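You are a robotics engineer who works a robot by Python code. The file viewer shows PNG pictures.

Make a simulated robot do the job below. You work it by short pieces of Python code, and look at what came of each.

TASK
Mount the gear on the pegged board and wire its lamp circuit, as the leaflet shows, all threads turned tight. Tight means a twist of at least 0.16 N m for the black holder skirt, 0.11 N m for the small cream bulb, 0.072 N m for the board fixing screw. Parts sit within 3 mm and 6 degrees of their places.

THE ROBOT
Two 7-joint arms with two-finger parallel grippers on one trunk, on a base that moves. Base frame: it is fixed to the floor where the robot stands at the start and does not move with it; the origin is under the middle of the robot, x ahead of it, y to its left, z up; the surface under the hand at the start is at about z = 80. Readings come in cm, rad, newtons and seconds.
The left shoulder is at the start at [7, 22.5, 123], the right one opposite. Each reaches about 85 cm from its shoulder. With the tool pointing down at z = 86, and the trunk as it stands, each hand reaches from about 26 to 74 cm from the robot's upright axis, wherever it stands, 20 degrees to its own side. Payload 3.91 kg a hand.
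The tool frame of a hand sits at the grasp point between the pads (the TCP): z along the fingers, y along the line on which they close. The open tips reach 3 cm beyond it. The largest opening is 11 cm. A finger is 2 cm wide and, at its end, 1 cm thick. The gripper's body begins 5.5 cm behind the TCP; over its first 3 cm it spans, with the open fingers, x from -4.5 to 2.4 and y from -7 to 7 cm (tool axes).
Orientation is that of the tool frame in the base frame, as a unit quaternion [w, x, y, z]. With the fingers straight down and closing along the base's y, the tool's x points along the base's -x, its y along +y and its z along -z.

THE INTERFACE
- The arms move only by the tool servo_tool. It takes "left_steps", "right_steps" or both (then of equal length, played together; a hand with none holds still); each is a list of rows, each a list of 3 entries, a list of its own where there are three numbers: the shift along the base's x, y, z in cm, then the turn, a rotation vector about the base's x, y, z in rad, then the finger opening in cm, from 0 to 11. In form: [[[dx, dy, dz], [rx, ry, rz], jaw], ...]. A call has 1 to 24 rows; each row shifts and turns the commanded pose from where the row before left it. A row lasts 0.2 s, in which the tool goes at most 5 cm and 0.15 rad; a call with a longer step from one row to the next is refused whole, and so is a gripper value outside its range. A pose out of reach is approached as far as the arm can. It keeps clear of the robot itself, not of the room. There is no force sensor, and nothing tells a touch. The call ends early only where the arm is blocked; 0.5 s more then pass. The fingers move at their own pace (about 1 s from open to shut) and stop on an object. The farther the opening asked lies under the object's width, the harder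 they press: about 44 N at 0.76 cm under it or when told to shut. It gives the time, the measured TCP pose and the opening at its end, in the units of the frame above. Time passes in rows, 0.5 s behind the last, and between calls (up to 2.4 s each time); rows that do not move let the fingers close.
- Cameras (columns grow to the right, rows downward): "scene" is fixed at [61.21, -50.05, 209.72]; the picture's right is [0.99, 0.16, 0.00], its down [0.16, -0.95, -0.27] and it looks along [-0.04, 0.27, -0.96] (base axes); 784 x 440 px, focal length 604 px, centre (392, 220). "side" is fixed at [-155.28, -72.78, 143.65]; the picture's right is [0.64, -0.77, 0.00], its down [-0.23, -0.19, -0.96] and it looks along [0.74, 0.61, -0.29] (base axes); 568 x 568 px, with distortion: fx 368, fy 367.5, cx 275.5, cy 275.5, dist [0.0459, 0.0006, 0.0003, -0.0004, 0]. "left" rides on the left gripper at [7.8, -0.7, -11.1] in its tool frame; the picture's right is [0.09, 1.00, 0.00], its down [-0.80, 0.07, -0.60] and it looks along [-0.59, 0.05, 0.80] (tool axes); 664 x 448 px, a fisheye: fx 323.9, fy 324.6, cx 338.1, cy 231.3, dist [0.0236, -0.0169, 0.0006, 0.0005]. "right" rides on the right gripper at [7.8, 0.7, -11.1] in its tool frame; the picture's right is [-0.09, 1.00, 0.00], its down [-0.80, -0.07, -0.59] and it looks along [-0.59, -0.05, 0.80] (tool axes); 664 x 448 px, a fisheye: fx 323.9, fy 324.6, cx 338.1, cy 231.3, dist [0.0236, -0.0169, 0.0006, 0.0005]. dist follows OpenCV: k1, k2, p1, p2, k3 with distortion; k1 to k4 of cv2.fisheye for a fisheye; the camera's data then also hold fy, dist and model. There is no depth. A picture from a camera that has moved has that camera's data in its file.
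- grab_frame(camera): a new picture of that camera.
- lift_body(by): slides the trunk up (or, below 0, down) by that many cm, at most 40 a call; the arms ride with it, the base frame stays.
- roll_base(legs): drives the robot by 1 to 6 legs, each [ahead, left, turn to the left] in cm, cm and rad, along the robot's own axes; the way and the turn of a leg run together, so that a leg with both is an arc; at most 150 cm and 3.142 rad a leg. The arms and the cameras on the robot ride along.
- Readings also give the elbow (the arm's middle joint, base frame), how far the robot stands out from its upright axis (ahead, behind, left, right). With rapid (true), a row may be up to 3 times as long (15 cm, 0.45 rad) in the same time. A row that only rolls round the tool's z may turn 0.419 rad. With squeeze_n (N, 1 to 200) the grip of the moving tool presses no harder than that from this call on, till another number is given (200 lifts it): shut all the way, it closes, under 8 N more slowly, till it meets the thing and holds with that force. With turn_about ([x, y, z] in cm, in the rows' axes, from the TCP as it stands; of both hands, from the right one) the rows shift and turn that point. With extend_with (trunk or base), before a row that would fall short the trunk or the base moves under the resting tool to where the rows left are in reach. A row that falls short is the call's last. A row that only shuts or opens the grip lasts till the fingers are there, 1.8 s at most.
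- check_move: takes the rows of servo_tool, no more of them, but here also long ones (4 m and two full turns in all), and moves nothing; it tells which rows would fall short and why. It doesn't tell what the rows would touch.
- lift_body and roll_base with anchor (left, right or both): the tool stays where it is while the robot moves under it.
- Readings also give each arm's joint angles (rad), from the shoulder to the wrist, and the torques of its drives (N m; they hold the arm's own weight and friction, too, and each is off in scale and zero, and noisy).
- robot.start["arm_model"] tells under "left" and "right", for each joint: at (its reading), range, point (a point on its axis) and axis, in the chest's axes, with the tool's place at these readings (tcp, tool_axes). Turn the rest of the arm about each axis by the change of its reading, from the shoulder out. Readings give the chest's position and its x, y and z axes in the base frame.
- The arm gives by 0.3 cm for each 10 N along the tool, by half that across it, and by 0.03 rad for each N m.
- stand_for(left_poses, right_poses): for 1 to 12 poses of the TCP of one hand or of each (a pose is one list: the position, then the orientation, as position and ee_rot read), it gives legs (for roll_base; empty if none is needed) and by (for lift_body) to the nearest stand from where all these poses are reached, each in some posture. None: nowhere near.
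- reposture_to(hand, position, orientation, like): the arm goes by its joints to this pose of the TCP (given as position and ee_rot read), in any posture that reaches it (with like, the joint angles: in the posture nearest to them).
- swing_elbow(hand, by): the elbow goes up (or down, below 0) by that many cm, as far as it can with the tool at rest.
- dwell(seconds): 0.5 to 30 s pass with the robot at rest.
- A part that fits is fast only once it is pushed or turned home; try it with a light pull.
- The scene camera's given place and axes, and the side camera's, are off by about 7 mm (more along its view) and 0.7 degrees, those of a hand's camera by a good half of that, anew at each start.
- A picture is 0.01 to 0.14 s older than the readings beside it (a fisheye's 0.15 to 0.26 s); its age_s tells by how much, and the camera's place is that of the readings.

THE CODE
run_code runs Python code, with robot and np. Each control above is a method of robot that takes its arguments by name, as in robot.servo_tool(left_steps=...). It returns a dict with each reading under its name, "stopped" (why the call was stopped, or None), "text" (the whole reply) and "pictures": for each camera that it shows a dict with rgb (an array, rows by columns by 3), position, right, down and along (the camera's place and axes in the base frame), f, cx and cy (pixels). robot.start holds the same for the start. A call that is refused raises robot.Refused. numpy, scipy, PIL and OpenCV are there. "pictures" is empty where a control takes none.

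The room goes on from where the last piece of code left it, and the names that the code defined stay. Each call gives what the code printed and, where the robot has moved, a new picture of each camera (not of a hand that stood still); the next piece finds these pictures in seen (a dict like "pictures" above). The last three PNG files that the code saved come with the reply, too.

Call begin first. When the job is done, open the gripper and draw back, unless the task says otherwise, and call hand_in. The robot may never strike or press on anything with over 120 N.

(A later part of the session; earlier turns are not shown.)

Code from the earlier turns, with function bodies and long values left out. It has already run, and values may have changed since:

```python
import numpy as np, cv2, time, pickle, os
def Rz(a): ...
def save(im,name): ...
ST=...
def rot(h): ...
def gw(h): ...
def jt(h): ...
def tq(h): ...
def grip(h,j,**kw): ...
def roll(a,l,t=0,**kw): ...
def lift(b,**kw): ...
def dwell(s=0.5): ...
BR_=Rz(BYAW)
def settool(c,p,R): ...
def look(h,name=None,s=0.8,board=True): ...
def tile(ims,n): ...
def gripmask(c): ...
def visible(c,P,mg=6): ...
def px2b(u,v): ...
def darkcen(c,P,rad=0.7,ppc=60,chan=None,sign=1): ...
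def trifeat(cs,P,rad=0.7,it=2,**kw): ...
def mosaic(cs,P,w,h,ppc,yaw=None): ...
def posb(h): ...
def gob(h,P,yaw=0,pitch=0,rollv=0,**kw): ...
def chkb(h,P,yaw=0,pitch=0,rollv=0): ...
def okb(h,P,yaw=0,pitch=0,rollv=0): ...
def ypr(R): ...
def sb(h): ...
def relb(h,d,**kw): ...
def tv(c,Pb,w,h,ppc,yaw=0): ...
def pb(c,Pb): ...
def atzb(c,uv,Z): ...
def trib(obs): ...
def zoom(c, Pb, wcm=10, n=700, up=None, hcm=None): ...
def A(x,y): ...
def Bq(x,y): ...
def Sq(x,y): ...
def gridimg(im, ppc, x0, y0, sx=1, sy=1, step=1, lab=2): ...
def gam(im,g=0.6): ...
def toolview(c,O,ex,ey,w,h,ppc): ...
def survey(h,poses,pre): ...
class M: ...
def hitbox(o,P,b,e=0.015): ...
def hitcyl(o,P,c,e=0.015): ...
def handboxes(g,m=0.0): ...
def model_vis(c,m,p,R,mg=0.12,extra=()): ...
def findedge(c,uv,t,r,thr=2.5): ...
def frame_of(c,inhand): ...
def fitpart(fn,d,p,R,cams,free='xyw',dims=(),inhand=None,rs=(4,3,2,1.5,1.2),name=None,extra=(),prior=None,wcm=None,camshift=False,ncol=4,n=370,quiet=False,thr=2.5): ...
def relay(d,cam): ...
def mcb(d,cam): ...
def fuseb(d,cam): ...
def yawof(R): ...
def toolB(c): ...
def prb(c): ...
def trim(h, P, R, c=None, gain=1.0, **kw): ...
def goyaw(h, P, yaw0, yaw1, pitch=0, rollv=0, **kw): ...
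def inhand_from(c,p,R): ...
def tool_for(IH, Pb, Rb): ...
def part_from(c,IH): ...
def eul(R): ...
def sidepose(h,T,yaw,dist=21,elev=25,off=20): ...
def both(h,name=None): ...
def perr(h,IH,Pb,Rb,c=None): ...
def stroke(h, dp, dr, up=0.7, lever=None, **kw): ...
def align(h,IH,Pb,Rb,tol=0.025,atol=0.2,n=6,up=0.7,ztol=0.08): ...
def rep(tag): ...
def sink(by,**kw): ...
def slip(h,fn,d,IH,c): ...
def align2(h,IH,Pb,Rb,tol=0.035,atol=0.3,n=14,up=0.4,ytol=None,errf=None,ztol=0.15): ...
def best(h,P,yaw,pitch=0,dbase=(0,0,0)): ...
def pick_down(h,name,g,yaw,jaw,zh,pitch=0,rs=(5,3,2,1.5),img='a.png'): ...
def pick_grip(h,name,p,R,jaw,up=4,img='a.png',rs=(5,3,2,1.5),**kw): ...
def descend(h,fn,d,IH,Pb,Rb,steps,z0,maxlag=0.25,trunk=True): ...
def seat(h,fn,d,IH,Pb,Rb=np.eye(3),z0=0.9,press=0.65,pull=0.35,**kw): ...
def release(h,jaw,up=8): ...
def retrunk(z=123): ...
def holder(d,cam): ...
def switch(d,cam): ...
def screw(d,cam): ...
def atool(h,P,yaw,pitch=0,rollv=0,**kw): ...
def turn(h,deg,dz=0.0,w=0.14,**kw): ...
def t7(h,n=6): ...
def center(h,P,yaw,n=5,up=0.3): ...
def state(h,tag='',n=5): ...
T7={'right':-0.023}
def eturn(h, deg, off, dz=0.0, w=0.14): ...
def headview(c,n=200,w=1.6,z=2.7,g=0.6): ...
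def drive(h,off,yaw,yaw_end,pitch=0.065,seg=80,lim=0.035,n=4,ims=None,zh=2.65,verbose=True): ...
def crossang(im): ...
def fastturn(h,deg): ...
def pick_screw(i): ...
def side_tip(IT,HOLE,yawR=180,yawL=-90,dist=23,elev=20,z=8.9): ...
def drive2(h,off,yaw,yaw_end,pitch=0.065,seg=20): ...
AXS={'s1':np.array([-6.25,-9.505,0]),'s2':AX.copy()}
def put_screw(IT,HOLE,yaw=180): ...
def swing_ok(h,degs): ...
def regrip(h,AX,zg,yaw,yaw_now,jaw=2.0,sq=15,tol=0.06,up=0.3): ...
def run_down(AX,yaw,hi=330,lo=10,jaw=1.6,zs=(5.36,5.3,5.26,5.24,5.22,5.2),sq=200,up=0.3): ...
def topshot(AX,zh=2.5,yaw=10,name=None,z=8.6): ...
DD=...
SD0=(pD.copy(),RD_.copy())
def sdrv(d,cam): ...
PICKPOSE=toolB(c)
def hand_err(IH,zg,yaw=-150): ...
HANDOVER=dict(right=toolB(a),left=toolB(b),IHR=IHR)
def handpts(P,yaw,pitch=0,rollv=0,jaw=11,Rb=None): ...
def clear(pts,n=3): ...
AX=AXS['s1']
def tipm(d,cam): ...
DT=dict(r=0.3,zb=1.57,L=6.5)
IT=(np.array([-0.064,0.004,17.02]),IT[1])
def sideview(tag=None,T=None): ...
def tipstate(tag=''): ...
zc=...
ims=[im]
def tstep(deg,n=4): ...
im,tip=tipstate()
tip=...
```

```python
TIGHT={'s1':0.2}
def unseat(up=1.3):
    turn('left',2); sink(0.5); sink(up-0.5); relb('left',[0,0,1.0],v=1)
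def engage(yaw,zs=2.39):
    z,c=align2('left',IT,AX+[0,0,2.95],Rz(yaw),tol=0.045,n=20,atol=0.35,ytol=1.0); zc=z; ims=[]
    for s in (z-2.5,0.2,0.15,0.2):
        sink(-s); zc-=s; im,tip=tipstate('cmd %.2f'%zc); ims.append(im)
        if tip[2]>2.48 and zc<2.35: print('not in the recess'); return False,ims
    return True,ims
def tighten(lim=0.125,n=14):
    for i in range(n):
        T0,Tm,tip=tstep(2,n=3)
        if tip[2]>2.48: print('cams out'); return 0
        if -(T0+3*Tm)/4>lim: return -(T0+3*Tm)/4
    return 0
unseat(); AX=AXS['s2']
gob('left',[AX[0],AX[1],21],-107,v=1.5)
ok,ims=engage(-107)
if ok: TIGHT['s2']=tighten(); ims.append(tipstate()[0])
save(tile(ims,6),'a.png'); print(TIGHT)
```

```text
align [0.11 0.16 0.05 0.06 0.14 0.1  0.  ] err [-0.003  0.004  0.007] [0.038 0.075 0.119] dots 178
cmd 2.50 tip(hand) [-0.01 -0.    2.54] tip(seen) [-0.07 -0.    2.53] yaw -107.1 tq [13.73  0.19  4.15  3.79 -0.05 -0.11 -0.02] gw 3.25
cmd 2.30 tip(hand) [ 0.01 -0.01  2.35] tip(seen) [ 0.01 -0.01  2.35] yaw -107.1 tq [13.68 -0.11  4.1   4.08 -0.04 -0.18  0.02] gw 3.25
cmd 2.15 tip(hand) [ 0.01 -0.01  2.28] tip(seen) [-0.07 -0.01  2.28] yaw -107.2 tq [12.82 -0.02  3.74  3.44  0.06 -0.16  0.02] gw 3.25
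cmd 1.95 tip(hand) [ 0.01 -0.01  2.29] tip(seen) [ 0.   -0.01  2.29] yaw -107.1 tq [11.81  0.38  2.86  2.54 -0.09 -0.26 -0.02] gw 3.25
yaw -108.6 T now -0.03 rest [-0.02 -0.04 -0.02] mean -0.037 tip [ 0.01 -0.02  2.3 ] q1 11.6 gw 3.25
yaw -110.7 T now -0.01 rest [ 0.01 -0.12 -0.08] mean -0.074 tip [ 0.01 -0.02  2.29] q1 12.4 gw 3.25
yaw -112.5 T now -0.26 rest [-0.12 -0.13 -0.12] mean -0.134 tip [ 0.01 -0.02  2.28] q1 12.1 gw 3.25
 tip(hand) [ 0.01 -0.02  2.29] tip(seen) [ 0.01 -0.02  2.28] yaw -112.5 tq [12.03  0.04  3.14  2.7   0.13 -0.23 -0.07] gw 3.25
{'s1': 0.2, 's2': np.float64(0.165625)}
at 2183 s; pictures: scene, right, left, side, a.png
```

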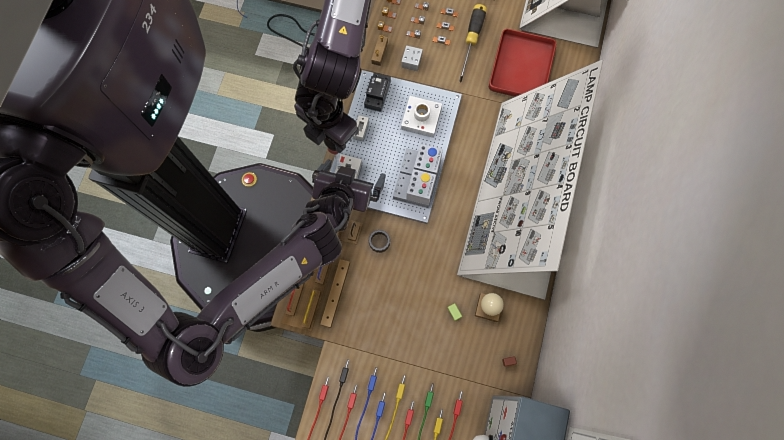

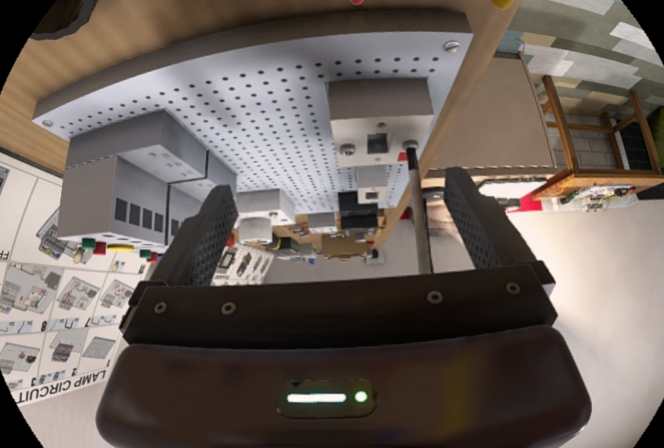

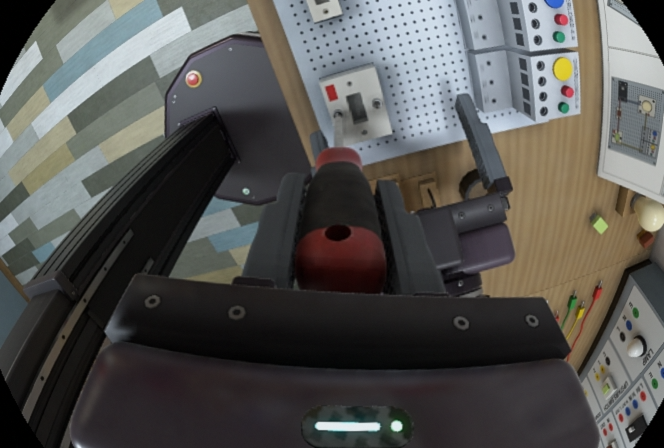

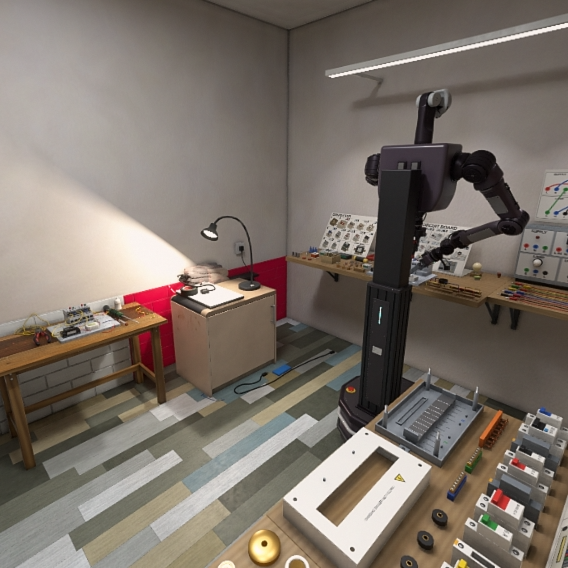

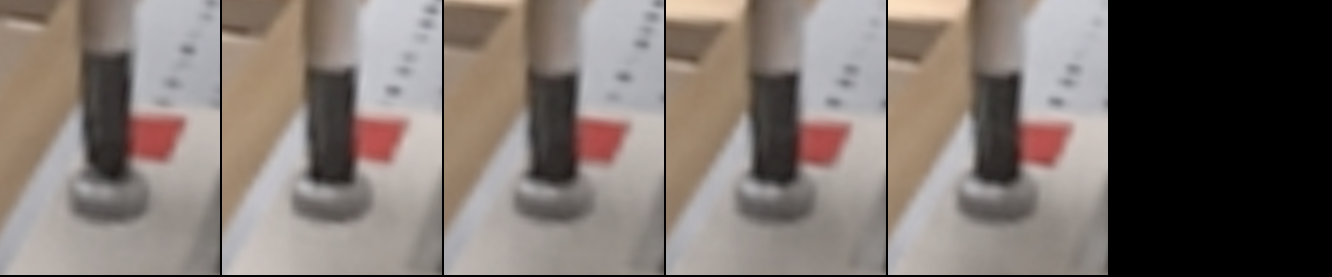

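```python
unseat(); relb('left',[0,0,5],v=1.5)
gob('right',[-5.5,-16,12],90,-44,v=2)
AX=AXS['h2']; yw=7.0-180-5.5
gob('left',[AX[0],AX[1],26],yw,v=2); gob('left',[AX[0],AX[1],20.8],yw,v=1.2)
sp=sidepose('right',AX+[0,0,2.8],70,24,30,off=20); pts=handpts(*sp,jaw=11); print(sp,clear(pts),np.linalg.norm(pts[:,:2]-AX[:2],axis=1).min())
if clear(pts)[0][0]>2.3 and okb('right',*sp): gob('right',*sp,v=2)
ok,ims=engage(yw)
if ok: TIGHT['h2']=tighten(); ims.append(tipstate()[0])
save(tile(ims,6),'a.png'); print(TIGHT)
```

```text
(array([-0.052, -2.202, 11.28 ]), 70, -40) [(0.95, 'rel_hi'), (6.32, 'rel_lo'), (6.4, 'fuseb')] 6.594828485311704
align [0.17 0.03] err [-0.026 -0.014 -0.106] [ 0.004  0.254 -0.272] dots 343
cmd 2.50 tip(hand) [0.04 0.   2.48] tip(seen) [0.02 0.   2.44] yaw -178.2 tq [14.76 -0.42  4.38  0.91  0.03 -0.08 -0.03] gw 3.25
cmd 2.30 tip(hand) [ 0.02 -0.03  2.29] tip(seen) [ 0.04 -0.03  2.31] yaw -178.2 tq [15.18 -0.9   4.51  0.87  0.01 -0.27 -0.01] gw 3.25
cmd 2.15 tip(hand) [ 0.02 -0.03  2.29] tip(seen) [ 0.04 -0.03  2.3 ] yaw -178.3 tq [13.68 -0.74  3.67  0.66  0.07 -0.33  0.03] gw 3.25
cmd 1.95 tip(hand) [ 0.03 -0.03  2.29] tip(seen) [ 0.03 -0.03  2.27] yaw -178.2 tq [11.99 -0.83  2.92  0.66  0.35 -0.27 -0.01] gw 3.25
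yaw 179.6 T now -0.07 rest [-0.02 -0.01 -0.02] mean -0.027 tip [ 0.04 -0.04  2.29] q1 12.7 gw 3.25
yaw 177.7 T now -0.06 rest [-0.02 -0.02  0.  ] mean -0.024 tip [ 0.03 -0.04  2.29] q1 12.8 gw 3.25
yaw 175.7 T now -0.06 rest [-0.07 -0.07 -0.06] mean -0.077 tip [ 0.02 -0.04  2.29] q1 12.2 gw 3.25
yaw 173.8 T now -0.21 rest [-0.09 -0.09 -0.11] mean -0.107 tip [ 0.03 -0.04  2.29] q1 11.6 gw 3.25
 tip(hand) [ 0.02 -0.04  2.29] tip(seen) [ 0.03 -0.04  2.27] yaw 173.8 tq [11.73 -0.54  2.71  0.79  0.02 -0.19 -0.1 ] gw 3.25
{'s1': 0.2, 's2': np.float64(0.165625), 'h2': np.float64(0.133125)}
at 2211 s; pictures: scene, right, left, side, a.png
```

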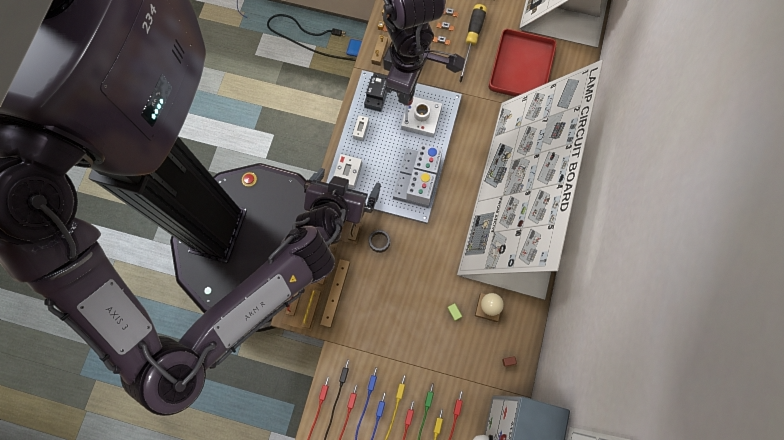

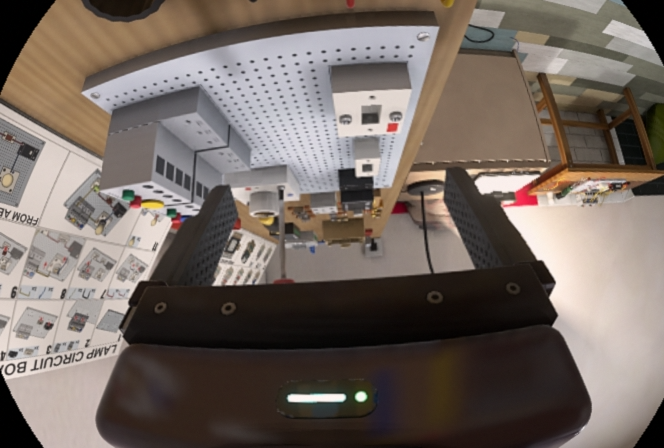

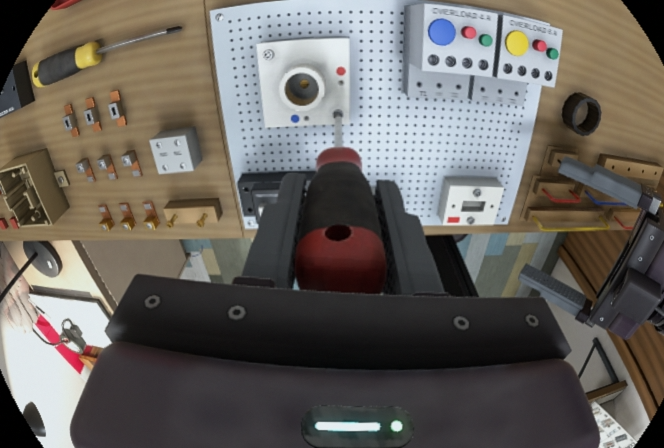

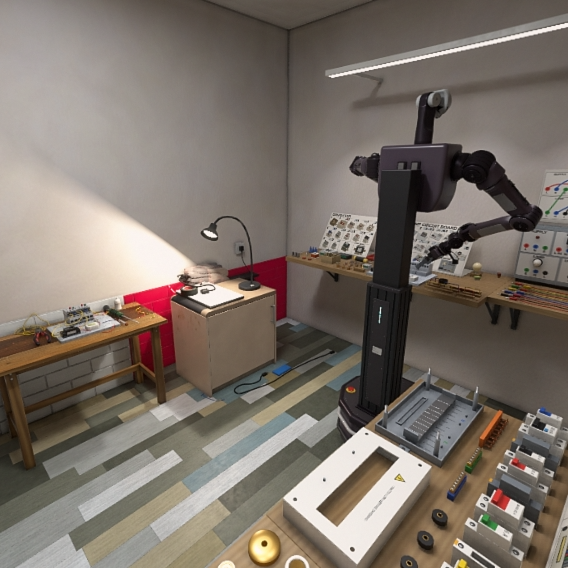

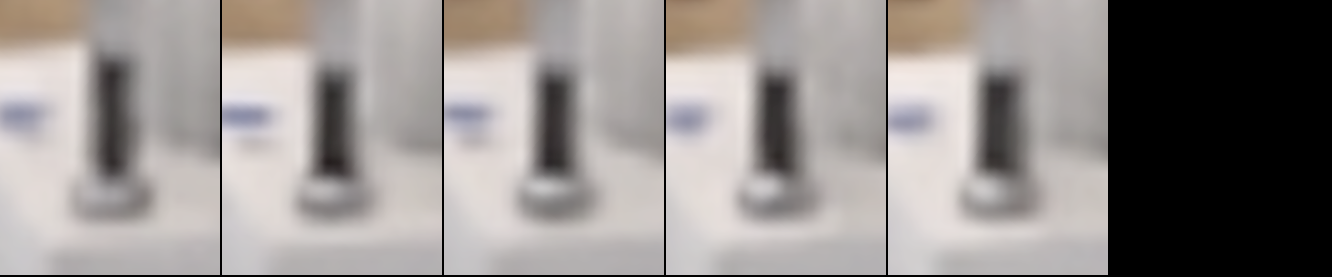

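```python
T0,Tm,tip=tstep(2,n=3); TIGHT['h2']=-(T0+3*Tm)/4
unseat(); relb('left',[0,0,5],v=1.5)
AX=AXS['h1']; yw=34.3-180-6.5
gob('left',[AX[0],AX[1],26],yw,v=2); gob('left',[AX[0],AX[1],20.8],yw,v=1.2)
ok,ims=engage(yw)
if ok: TIGHT['h1']=tighten(lim=0.135); ims.append(tipstate()[0])
save(tile(ims,6),'a.png'); print(TIGHT)
```

```text
yaw 171.5 T now -0.12 rest [-0.08 -0.07 -0.09] mean -0.091 tip [ 0.02 -0.04  2.29] q1 12.6 gw 3.25
align [0.25 0.02 0.03] err [ 0.021 -0.024  0.083] [-0.21   0.222  0.132] dots 114
cmd 2.50 tip(hand) [-0.01 -0.05  2.44] tip(seen) [-0.07 -0.05  2.43] yaw -152.3 tq [16.02 -0.19  4.74 -0.1  -0.01 -0.1  -0.04] gw 3.25
cmd 2.30 tip(hand) [ 0.02 -0.02  2.3 ] tip(seen) [ 0.02 -0.02  2.4 ] yaw -152.3 tq [15.2   0.42  4.25  0.29 -0.22 -0.04  0.03] gw 3.25
cmd 2.15 tip(hand) [ 0.02 -0.02  2.29] tip(seen) [ 0.02 -0.02  2.41] yaw -152.3 tq [13.92 -0.58  3.75  0.43 -0.11  0.03 -0.02] gw 3.25
cmd 1.95 tip(hand) [ 0.02 -0.02  2.3 ] tip(seen) [-0.03 -0.02  2.45] yaw -152.3 tq [12.17 -0.55  2.84  0.46  0.11 -0.01  0.04] gw 3.25
yaw -154.0 T now -0.09 rest [-0.04 -0.05 -0.04] mean -0.054 tip [ 0.02 -0.03  2.28] q1 13.2 gw 3.25
yaw -156.0 T now -0.09 rest [-0.01  0.01 -0.02] mean -0.017 tip [ 0.03 -0.03  2.29] q1 12.8 gw 3.25
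yaw -157.9 T now -0.16 rest [-0.08 -0.01 -0.05] mean -0.058 tip [ 0.03 -0.03  2.29] q1 13.1 gw 3.25
yaw -160.1 T now -0.10 rest [-0.14 -0.08 -0.05] mean -0.101 tip [ 0.03 -0.03  2.3 ] q1 11.9 gw 3.25
yaw -161.9 T now -0.16 rest [-0.03 -0.06 -0.05] mean -0.058 tip [ 0.02 -0.04  2.29] q1 12.1 gw 3.25
yaw -164.1 T now -0.16 rest [-0.12 -0.08 -0.01] mean -0.081 tip [ 0.03 -0.03  2.29] q1 12.5 gw 3.25
yaw -166.0 T now -0.14 rest [-0.07 -0.09  0.  ] mean -0.064 tip [ 0.03 -0.04  2.29] q1 12.4 gw 3.25
yaw -167.9 T now -0.19 rest [-0.08 -0.08 -0.06] mean -0.084 tip [ 0.03 -0.04  2.28] q1 12.4 gw 3.25
yaw -170.1 T now -0.19 rest [-0.08 -0.08 -0.07] mean -0.088 tip [ 0.03 -0.04  2.29] q1 13.5 gw 3.25
yaw -171.9 T now -0.17 rest [-0.14 -0.11 -0.09] mean -0.124 tip [ 0.02 -0.04  2.29] q1 13.3 gw 3.25
 tip(hand) [ 0.02 -0.04  2.29] tip(seen) [ 0.05 -0.04  2.44] yaw -171.9 tq [13.55 -0.47  3.02  0.17  0.01 -0.1  -0.09] gw 3.25
{'s1': 0.2, 's2': np.float64(0.165625), 'h2': np.float64(0.098125), 'h1': np.float64(0.135625)}
at 2252 s; pictures: scene, right, left, side, a.png
```

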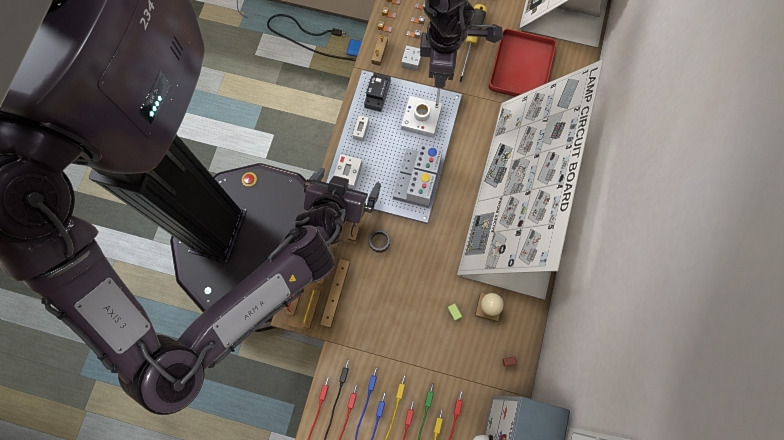

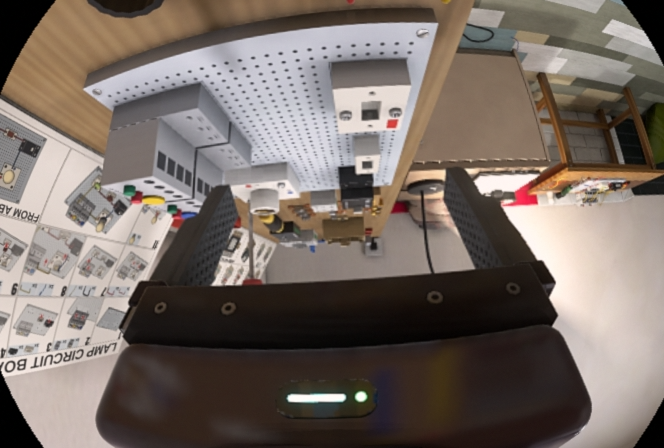

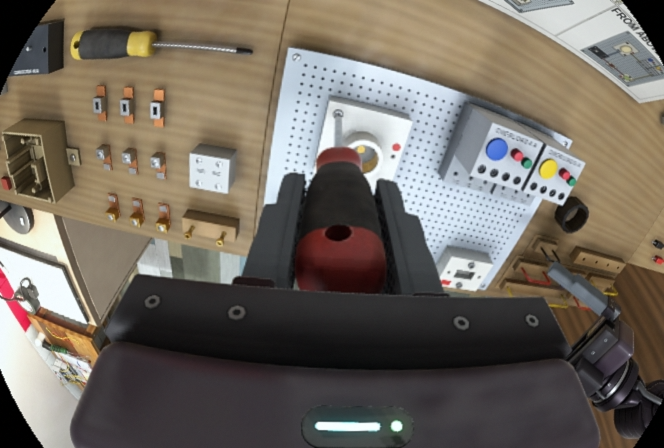

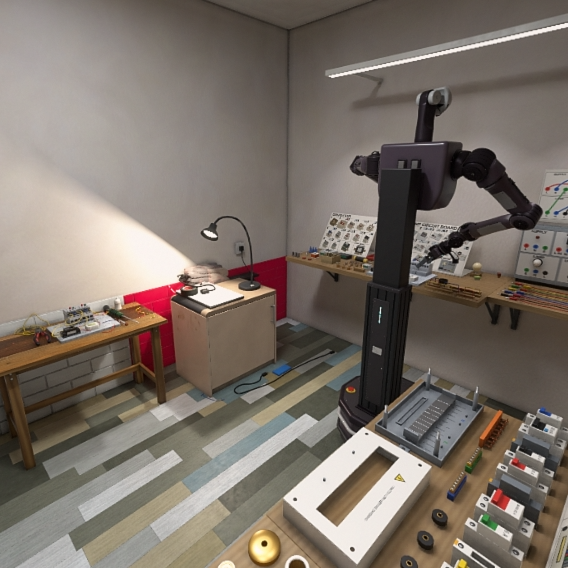

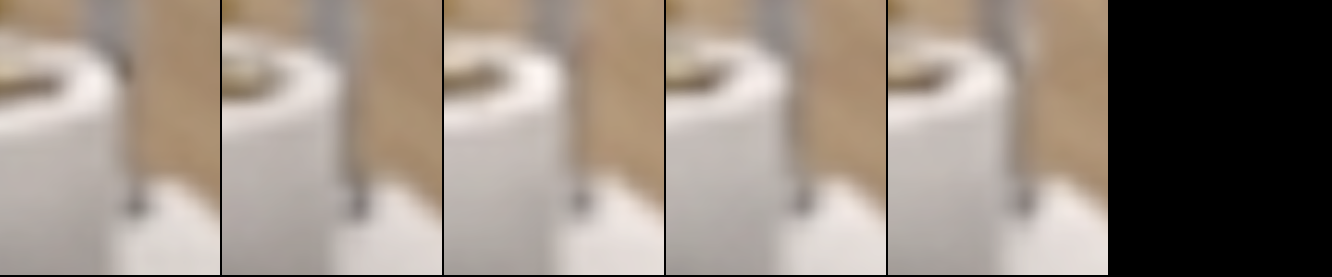

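```python
unseat(); relb('left',[0,0,8],v=1.5)
print(ST['chest position']); sink(141.4-ST['chest position'][2])
# right hand first, to a place behind the hand-over
for P,yw,pt in (([-4,-26,19],90,-35),([0,-32,18],120,-15),([2,-33,17],180,10),([2,-33,17],205,55),([1.5,-30.6,14.6],210,90)):
    if not okb('right',P,yw,pt): break
    gob('right',P,yw,pt,jaw=6); print(posb('right'),jt('right'))
gob('left',[9,-5,30],-150); gob('left',[11.25,-25.28,30],-150); gob('left',[11.25,-25.28,19.7],-150,v=2)
a,b=both('left'); prb(a); prb(b); print(HANDOVER['right'][0],HANDOVER['left'][0])
```

```text
[10.35, -13.35, 143.34]
[ -4.1   -26.245  19.175] [ 0.817  0.908 -1.367  1.969 -0.855 -0.154  0.754]
[  0.195 -31.822  18.125] [ 1.091  0.712 -1.487  1.717 -1.274 -0.154  0.386]
[  1.993 -33.028  16.745] [ 1.232  0.653 -1.742  1.82  -1.178 -0.504 -0.478]
[  2.115 -33.035  16.975] [ 1.04   0.955 -2.211  2.012  0.635 -0.621 -2.026]
[  1.443 -30.502  14.695] [ 0.531  0.66  -2.012  1.429  1.279  0.009 -2.189]
left tool [ 11.068 -25.207  19.879] ypr [-150.12    -0.018   -0.119] gw 3.25 dots 145
right tool [  1.448 -30.607  14.609] ypr [-150.206   89.96    -0.024] gw 6.04 dots 0
[  9.269 -26.398  14.273] [ 11.217 -25.348  19.55 ]
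at 2274 s; pictures: scene, right, left, side
```

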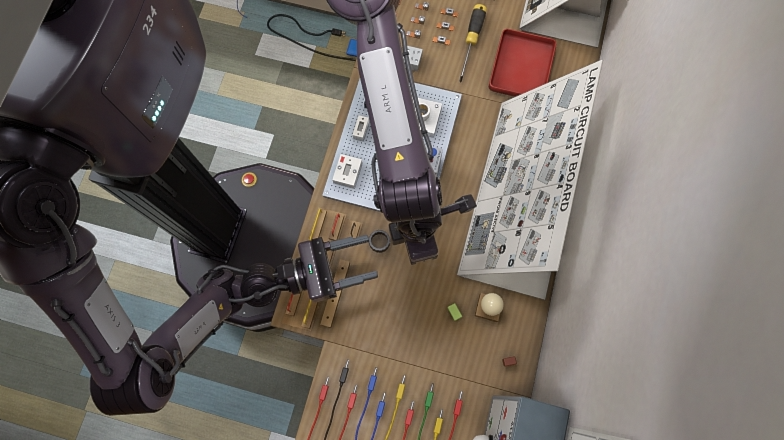

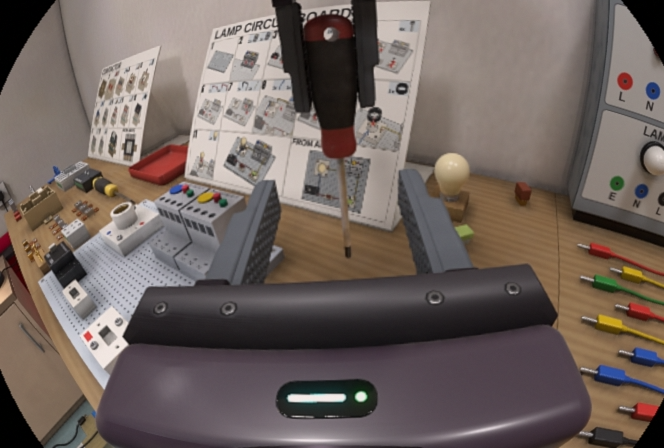

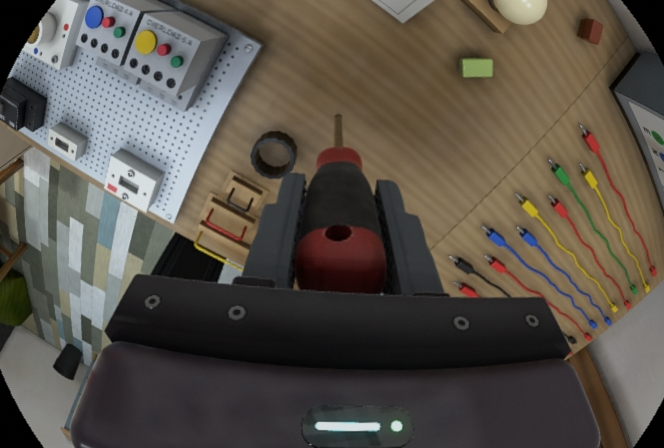

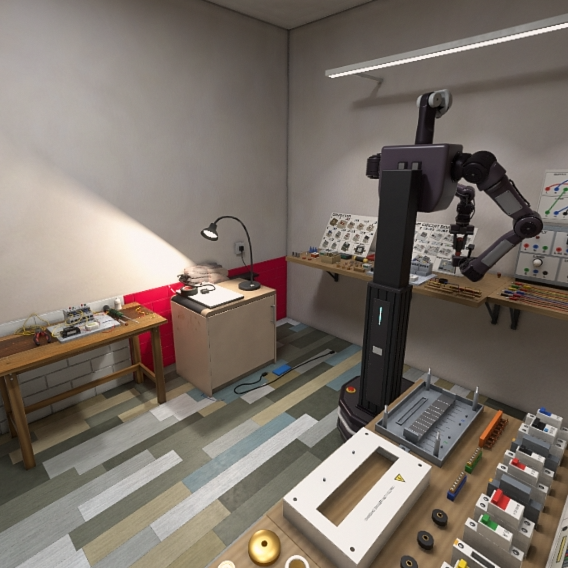

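```python
Pt=HANDOVER['right'][0]+toolB(a)[0]-HANDOVER['left'][0]+BR_.T@rot('right')@[0,0,0.1]
gob('right',Pt,210,90,v=1.5)
for i in range(5):
    a,b=both('left'); e=Pt-toolB(b)[0]; print(e,b['nd'])
    if np.linalg.norm(e)<0.14: break
    relb('right',e*0.8)
IHRs=HANDOVER['IHR']
_,ip,iR=fitpart(sdrv,DD,IHRs[0],IHRs[1],[b],free='xyz',inhand='right',rs=(5,3,2),name='a.png',n=420); print(IHRs[0])
if abs(ip[1])<0.25 and abs(ip[2]-2.1)<0.4:
    grip('right',0.0,squeeze_n=200); print(gw('right'))
    if 2.4<gw('right')<2.9:
        grip('left',5.5); relb('left',[0,0,9],v=1.5); c=look('right')
        _,ip,iR=fitpart(sdrv,DD,ip,iR,[c],free='xyzvw',inhand='right',rs=(4,3,2),prior=[.3,.3,.5,2,2,2],name='b.png',n=420); IHR=(ip,iR); print(iR[:,2],gw('right'))
```

```text
[ 0.281 -0.023  0.256] 19
[ 0.035 -0.02  -0.064] 20
fit p [-11.574   0.116   1.915] zxy  {} sd [0.014 0.009 0.044 0.    0.    0.   ] 46/49:0.37
[-11.466   0.008   2.235]
2.6
fit p [-11.591   0.025   2.028] zxy  {} sd [0.018 0.034 0.133 0.    0.552 0.121] 49/51:0.29
[1.    0.    0.002] 2.6
at 2283 s; pictures: scene, right, left, side, a.png, b.png
```

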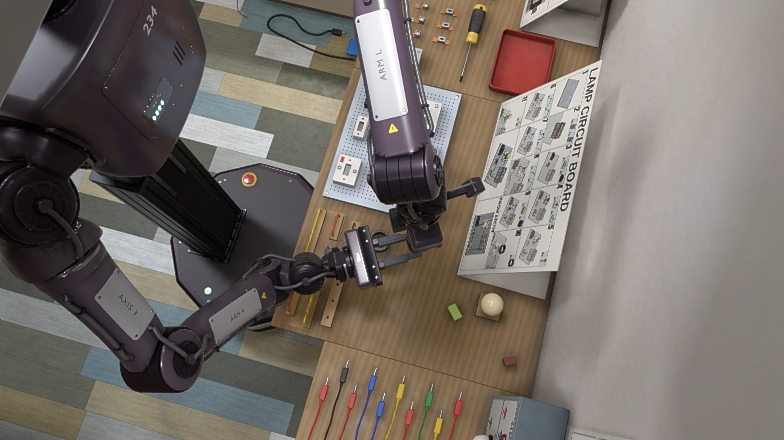

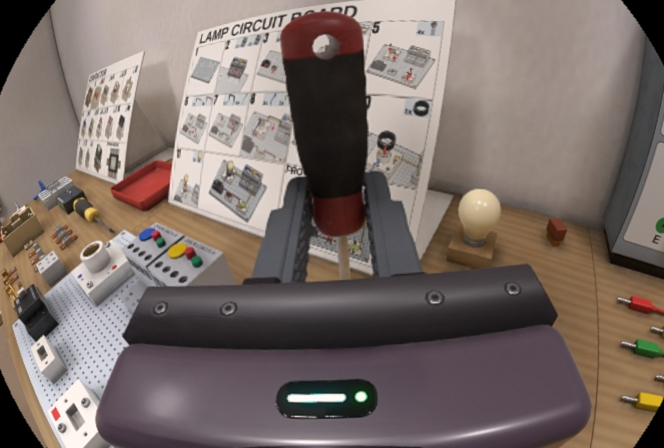

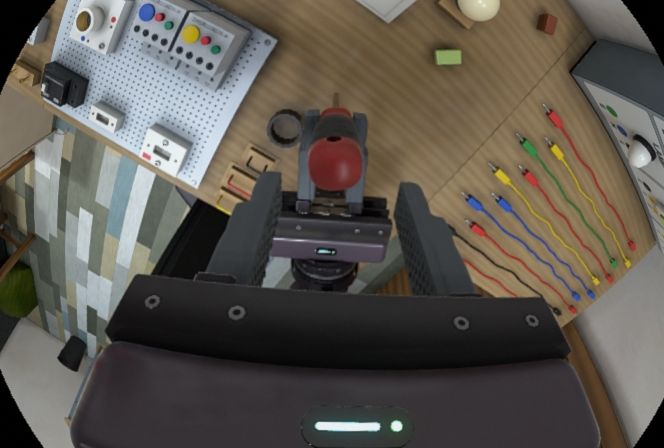

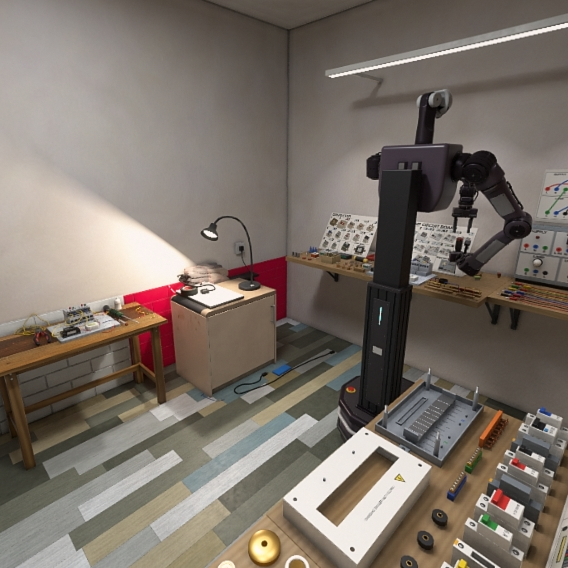

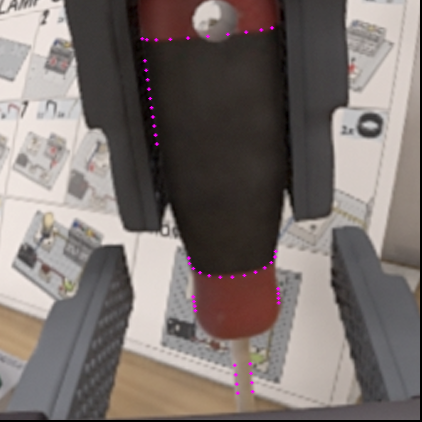

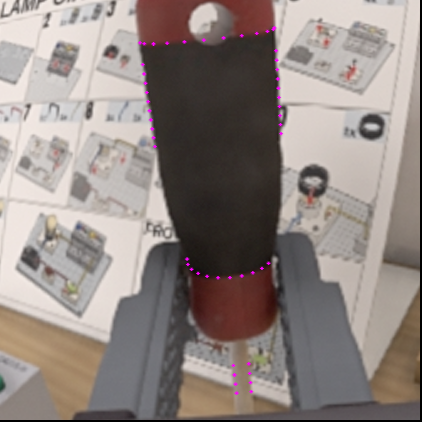

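```python
gob('left',[6,-12,33],-120,-10); gob('left',[-3,8,37],-90,-40,jaw=11)
for P,yw,pt in (([10,-27,16],205,60),([11,-28,16],195,30),([14,-32,16],180,3.4)):
    if not okb('right',P,yw,pt): break
    gob('right',P,yw,pt,v=2,w=0.1); print(posb('right'),jt('right'))
lift(123.4-ST['chest position'][2],anchor='right'); sb('left'); sb('right')
c=look('right'); _,ip,iR=fitpart(sdrv,DD,IHR[0],IHR[1],[c],free='xyzvw',inhand='right',rs=(4,3,2),prior=[.3,.3,.5,2,2,2]); print(iR[:,2])
Pg=PICKPOSE[0]+[0.13,-0.03,0]
if okb('right',Pg,180,3.4):
    gob('right',[Pg[0],Pg[1],12],180,3.4,v=2); gob('right',[Pg[0],Pg[1],3.0],180,3.4,v=1.5); c=look('right'); prb(c); print(PICKPOSE[0])
```

```text
[  9.871 -27.02   16.095] [ 0.78   0.756 -1.77   1.742  0.468 -0.564 -2.072]
[ 11.042 -28.102  16.035] [ 0.819  0.63  -1.326  1.679 -0.735 -0.836 -1.367]
[ 14.088 -31.86   15.865] [ 0.967  0.332 -1.105  1.091 -1.428 -0.642 -1.025]
chest [10.36, -13.35, 123.66] None
left B [-3.139  7.979 19.355] yaw,pitch,roll [-90.024 -39.845   0.056] gw 10.98 q [ 1.723  1.62  -1.756  2.07  -1.192  0.586  0.564] t 2296.6
right B [ 14.032 -31.906  15.875] yaw,pitch,roll [-179.778    3.344    0.288] gw 2.6 q [ 1.656  0.442 -1.691  1.433 -1.468  0.035 -0.595] t 2296.6
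fit p [-11.586   0.047   2.049] zxy  {} sd [0.017 0.035 0.142 0.    0.561 0.124] 53/55:0.36
[ 1.    -0.001 -0.   ]
right tool [ 20.626 -40.348   2.981] ypr [179.751   3.457  -0.278] gw 2.6 dots 0
[ 20.555 -40.346   1.954]
at 2301 s; pictures: scene, right, left, side
```

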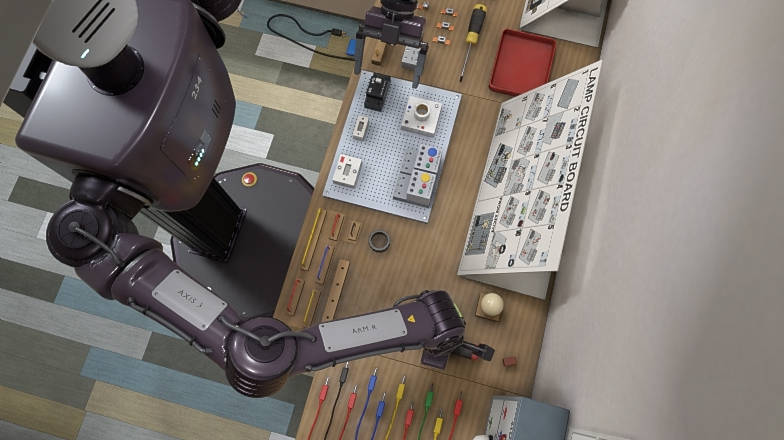

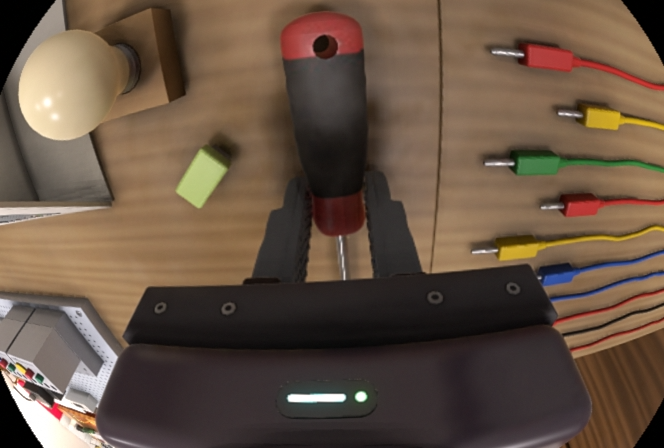

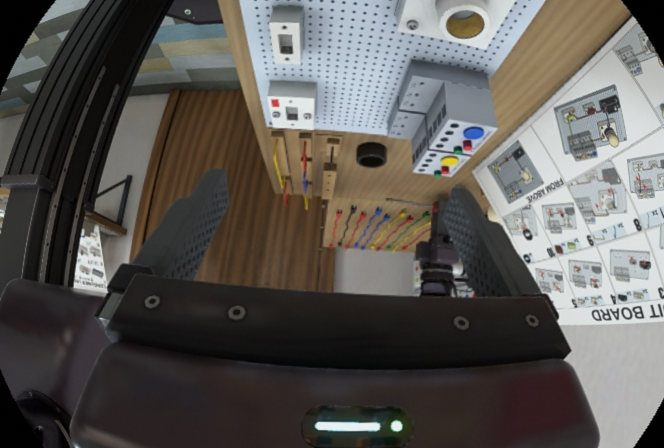

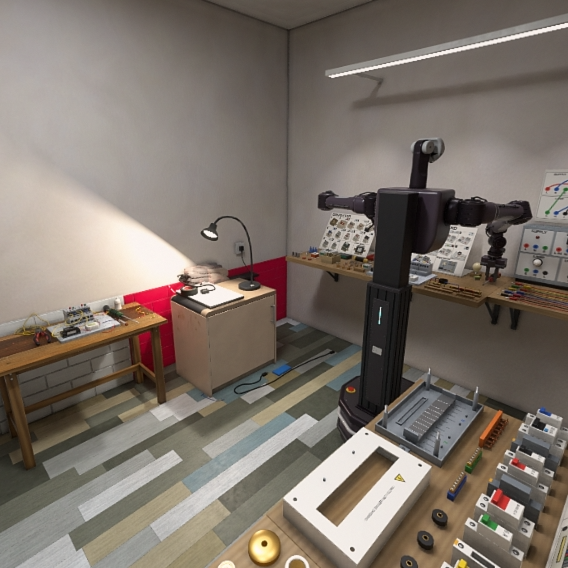

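```python
for s in (0.6,0.35,0.2):
    sink(-s); c=look('right',s=0.5); print(toolB(c)[0],np.round(tq('right'),1))
grip('right',3.2); dwell(1); grip('right',4.5); dwell(1); relb('right',[0,0,9],v=1.5); retrunk(); dwell(2)
c=look('right'); _,p1,R1=fitpart(sdrv,DD,SD0[0],SD0[1],[c],free='xyw',rs=(6,4,3,2),name='a.png',n=420); print(SD0[0])
```

```text
[ 20.696 -40.32    2.379] [20.4  2.2  5.2 -2.   0.1 -0.1  0. ]
[ 20.675 -40.351   2.059] [20.   2.2  5.  -2.2  0.1 -0.  -0. ]
[ 20.683 -40.321   1.954] [18.7  3.4  4.3 -1.9 -0.3 -0.1 -0. ]
fit p [  9.228 -40.331  -0.805] zxy [-0.35  -0.    86.597] {} sd [0.013 0.016 0.    0.    0.    0.069] 91/91:0.22
[  9.249 -40.406  -0.805]
at 2314 s; pictures: scene, right, left, side, a.png
```

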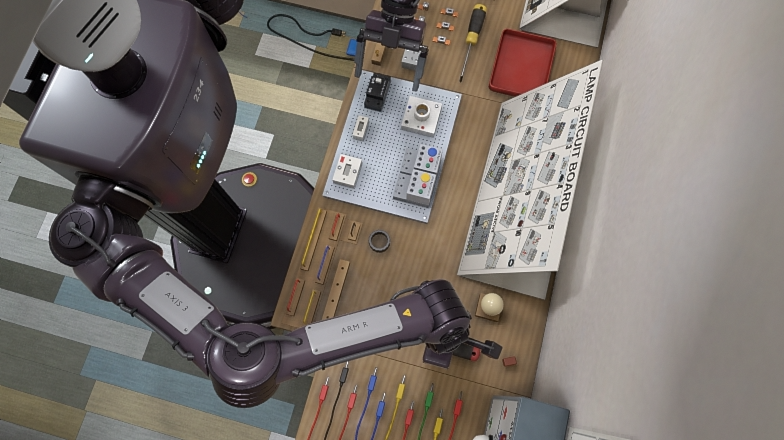

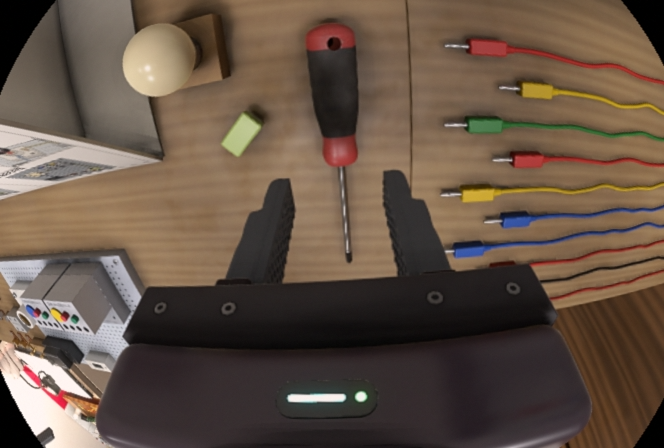

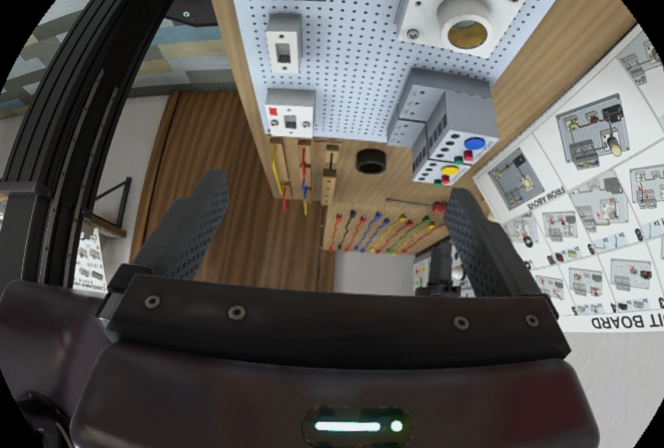

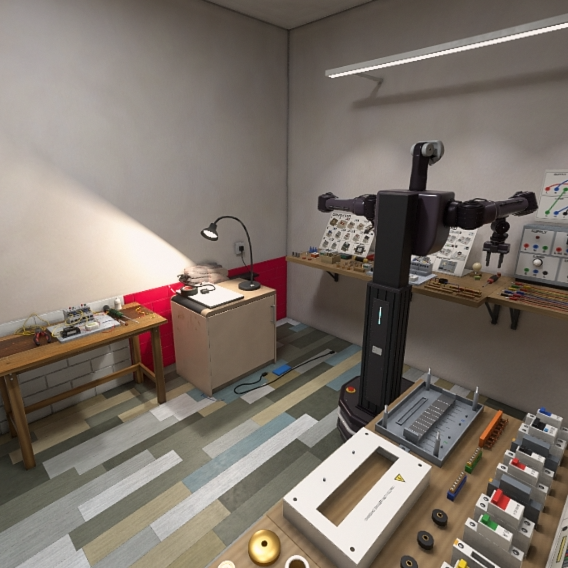

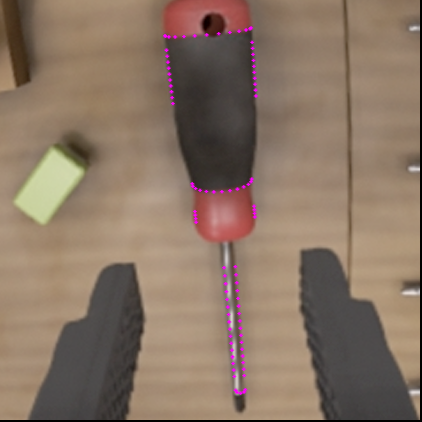

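```python
open('lib26.py','w').write('# sdrv, tipm, handpts, clear defined in session')
gob('right',[0,-42,18],180,0,jaw=11); roll(-2,24); retrunk(); sb('right'); sb('left')
poses=[([-6,-22,10],180,0),([-6,-32,10],180,0),([-7,-41,10],180,0),([-8,-38,10],90,-10),([-8,-27,10],90,-10),([-3,-24,10],20,0),([-3,-36,10],20,0)]
W=[]
for i,(P,yw,pt) in enumerate(poses):
    if okb('right',P,yw,pt):
        gob('right',P,yw,pt); c=look('right','w%d'%i); W.append(c); print(i,c['nd'])
save(tile([c['rgb'] for c in W[:4]],2),'a.png'); save(tile([c['rgb'] for c in W[4:]],2),'b.png')
```

```text
base [10.44, 11.2, -0.119] stopped None
chest [10.98, 11.39, 122.83] None
right B [ -2.122 -17.336  18.635] yaw,pitch,roll [179.893   0.006   0.114] gw 11.01 q [ 2.142  0.894 -2.115  2.143 -1.312  0.243 -0.394] t 2318.8
left B [-4.851 32.636 18.725] yaw,pitch,roll [-90.096 -39.816   0.082] gw 10.98 q [ 1.728  1.616 -1.758  2.065 -1.196  0.588  0.562] t 2318.8
0 274
1 143
2 22
3 0
4 44
5 161
6 50
at 2337 s; pictures: scene, right, left, side, a.png, b.png
```

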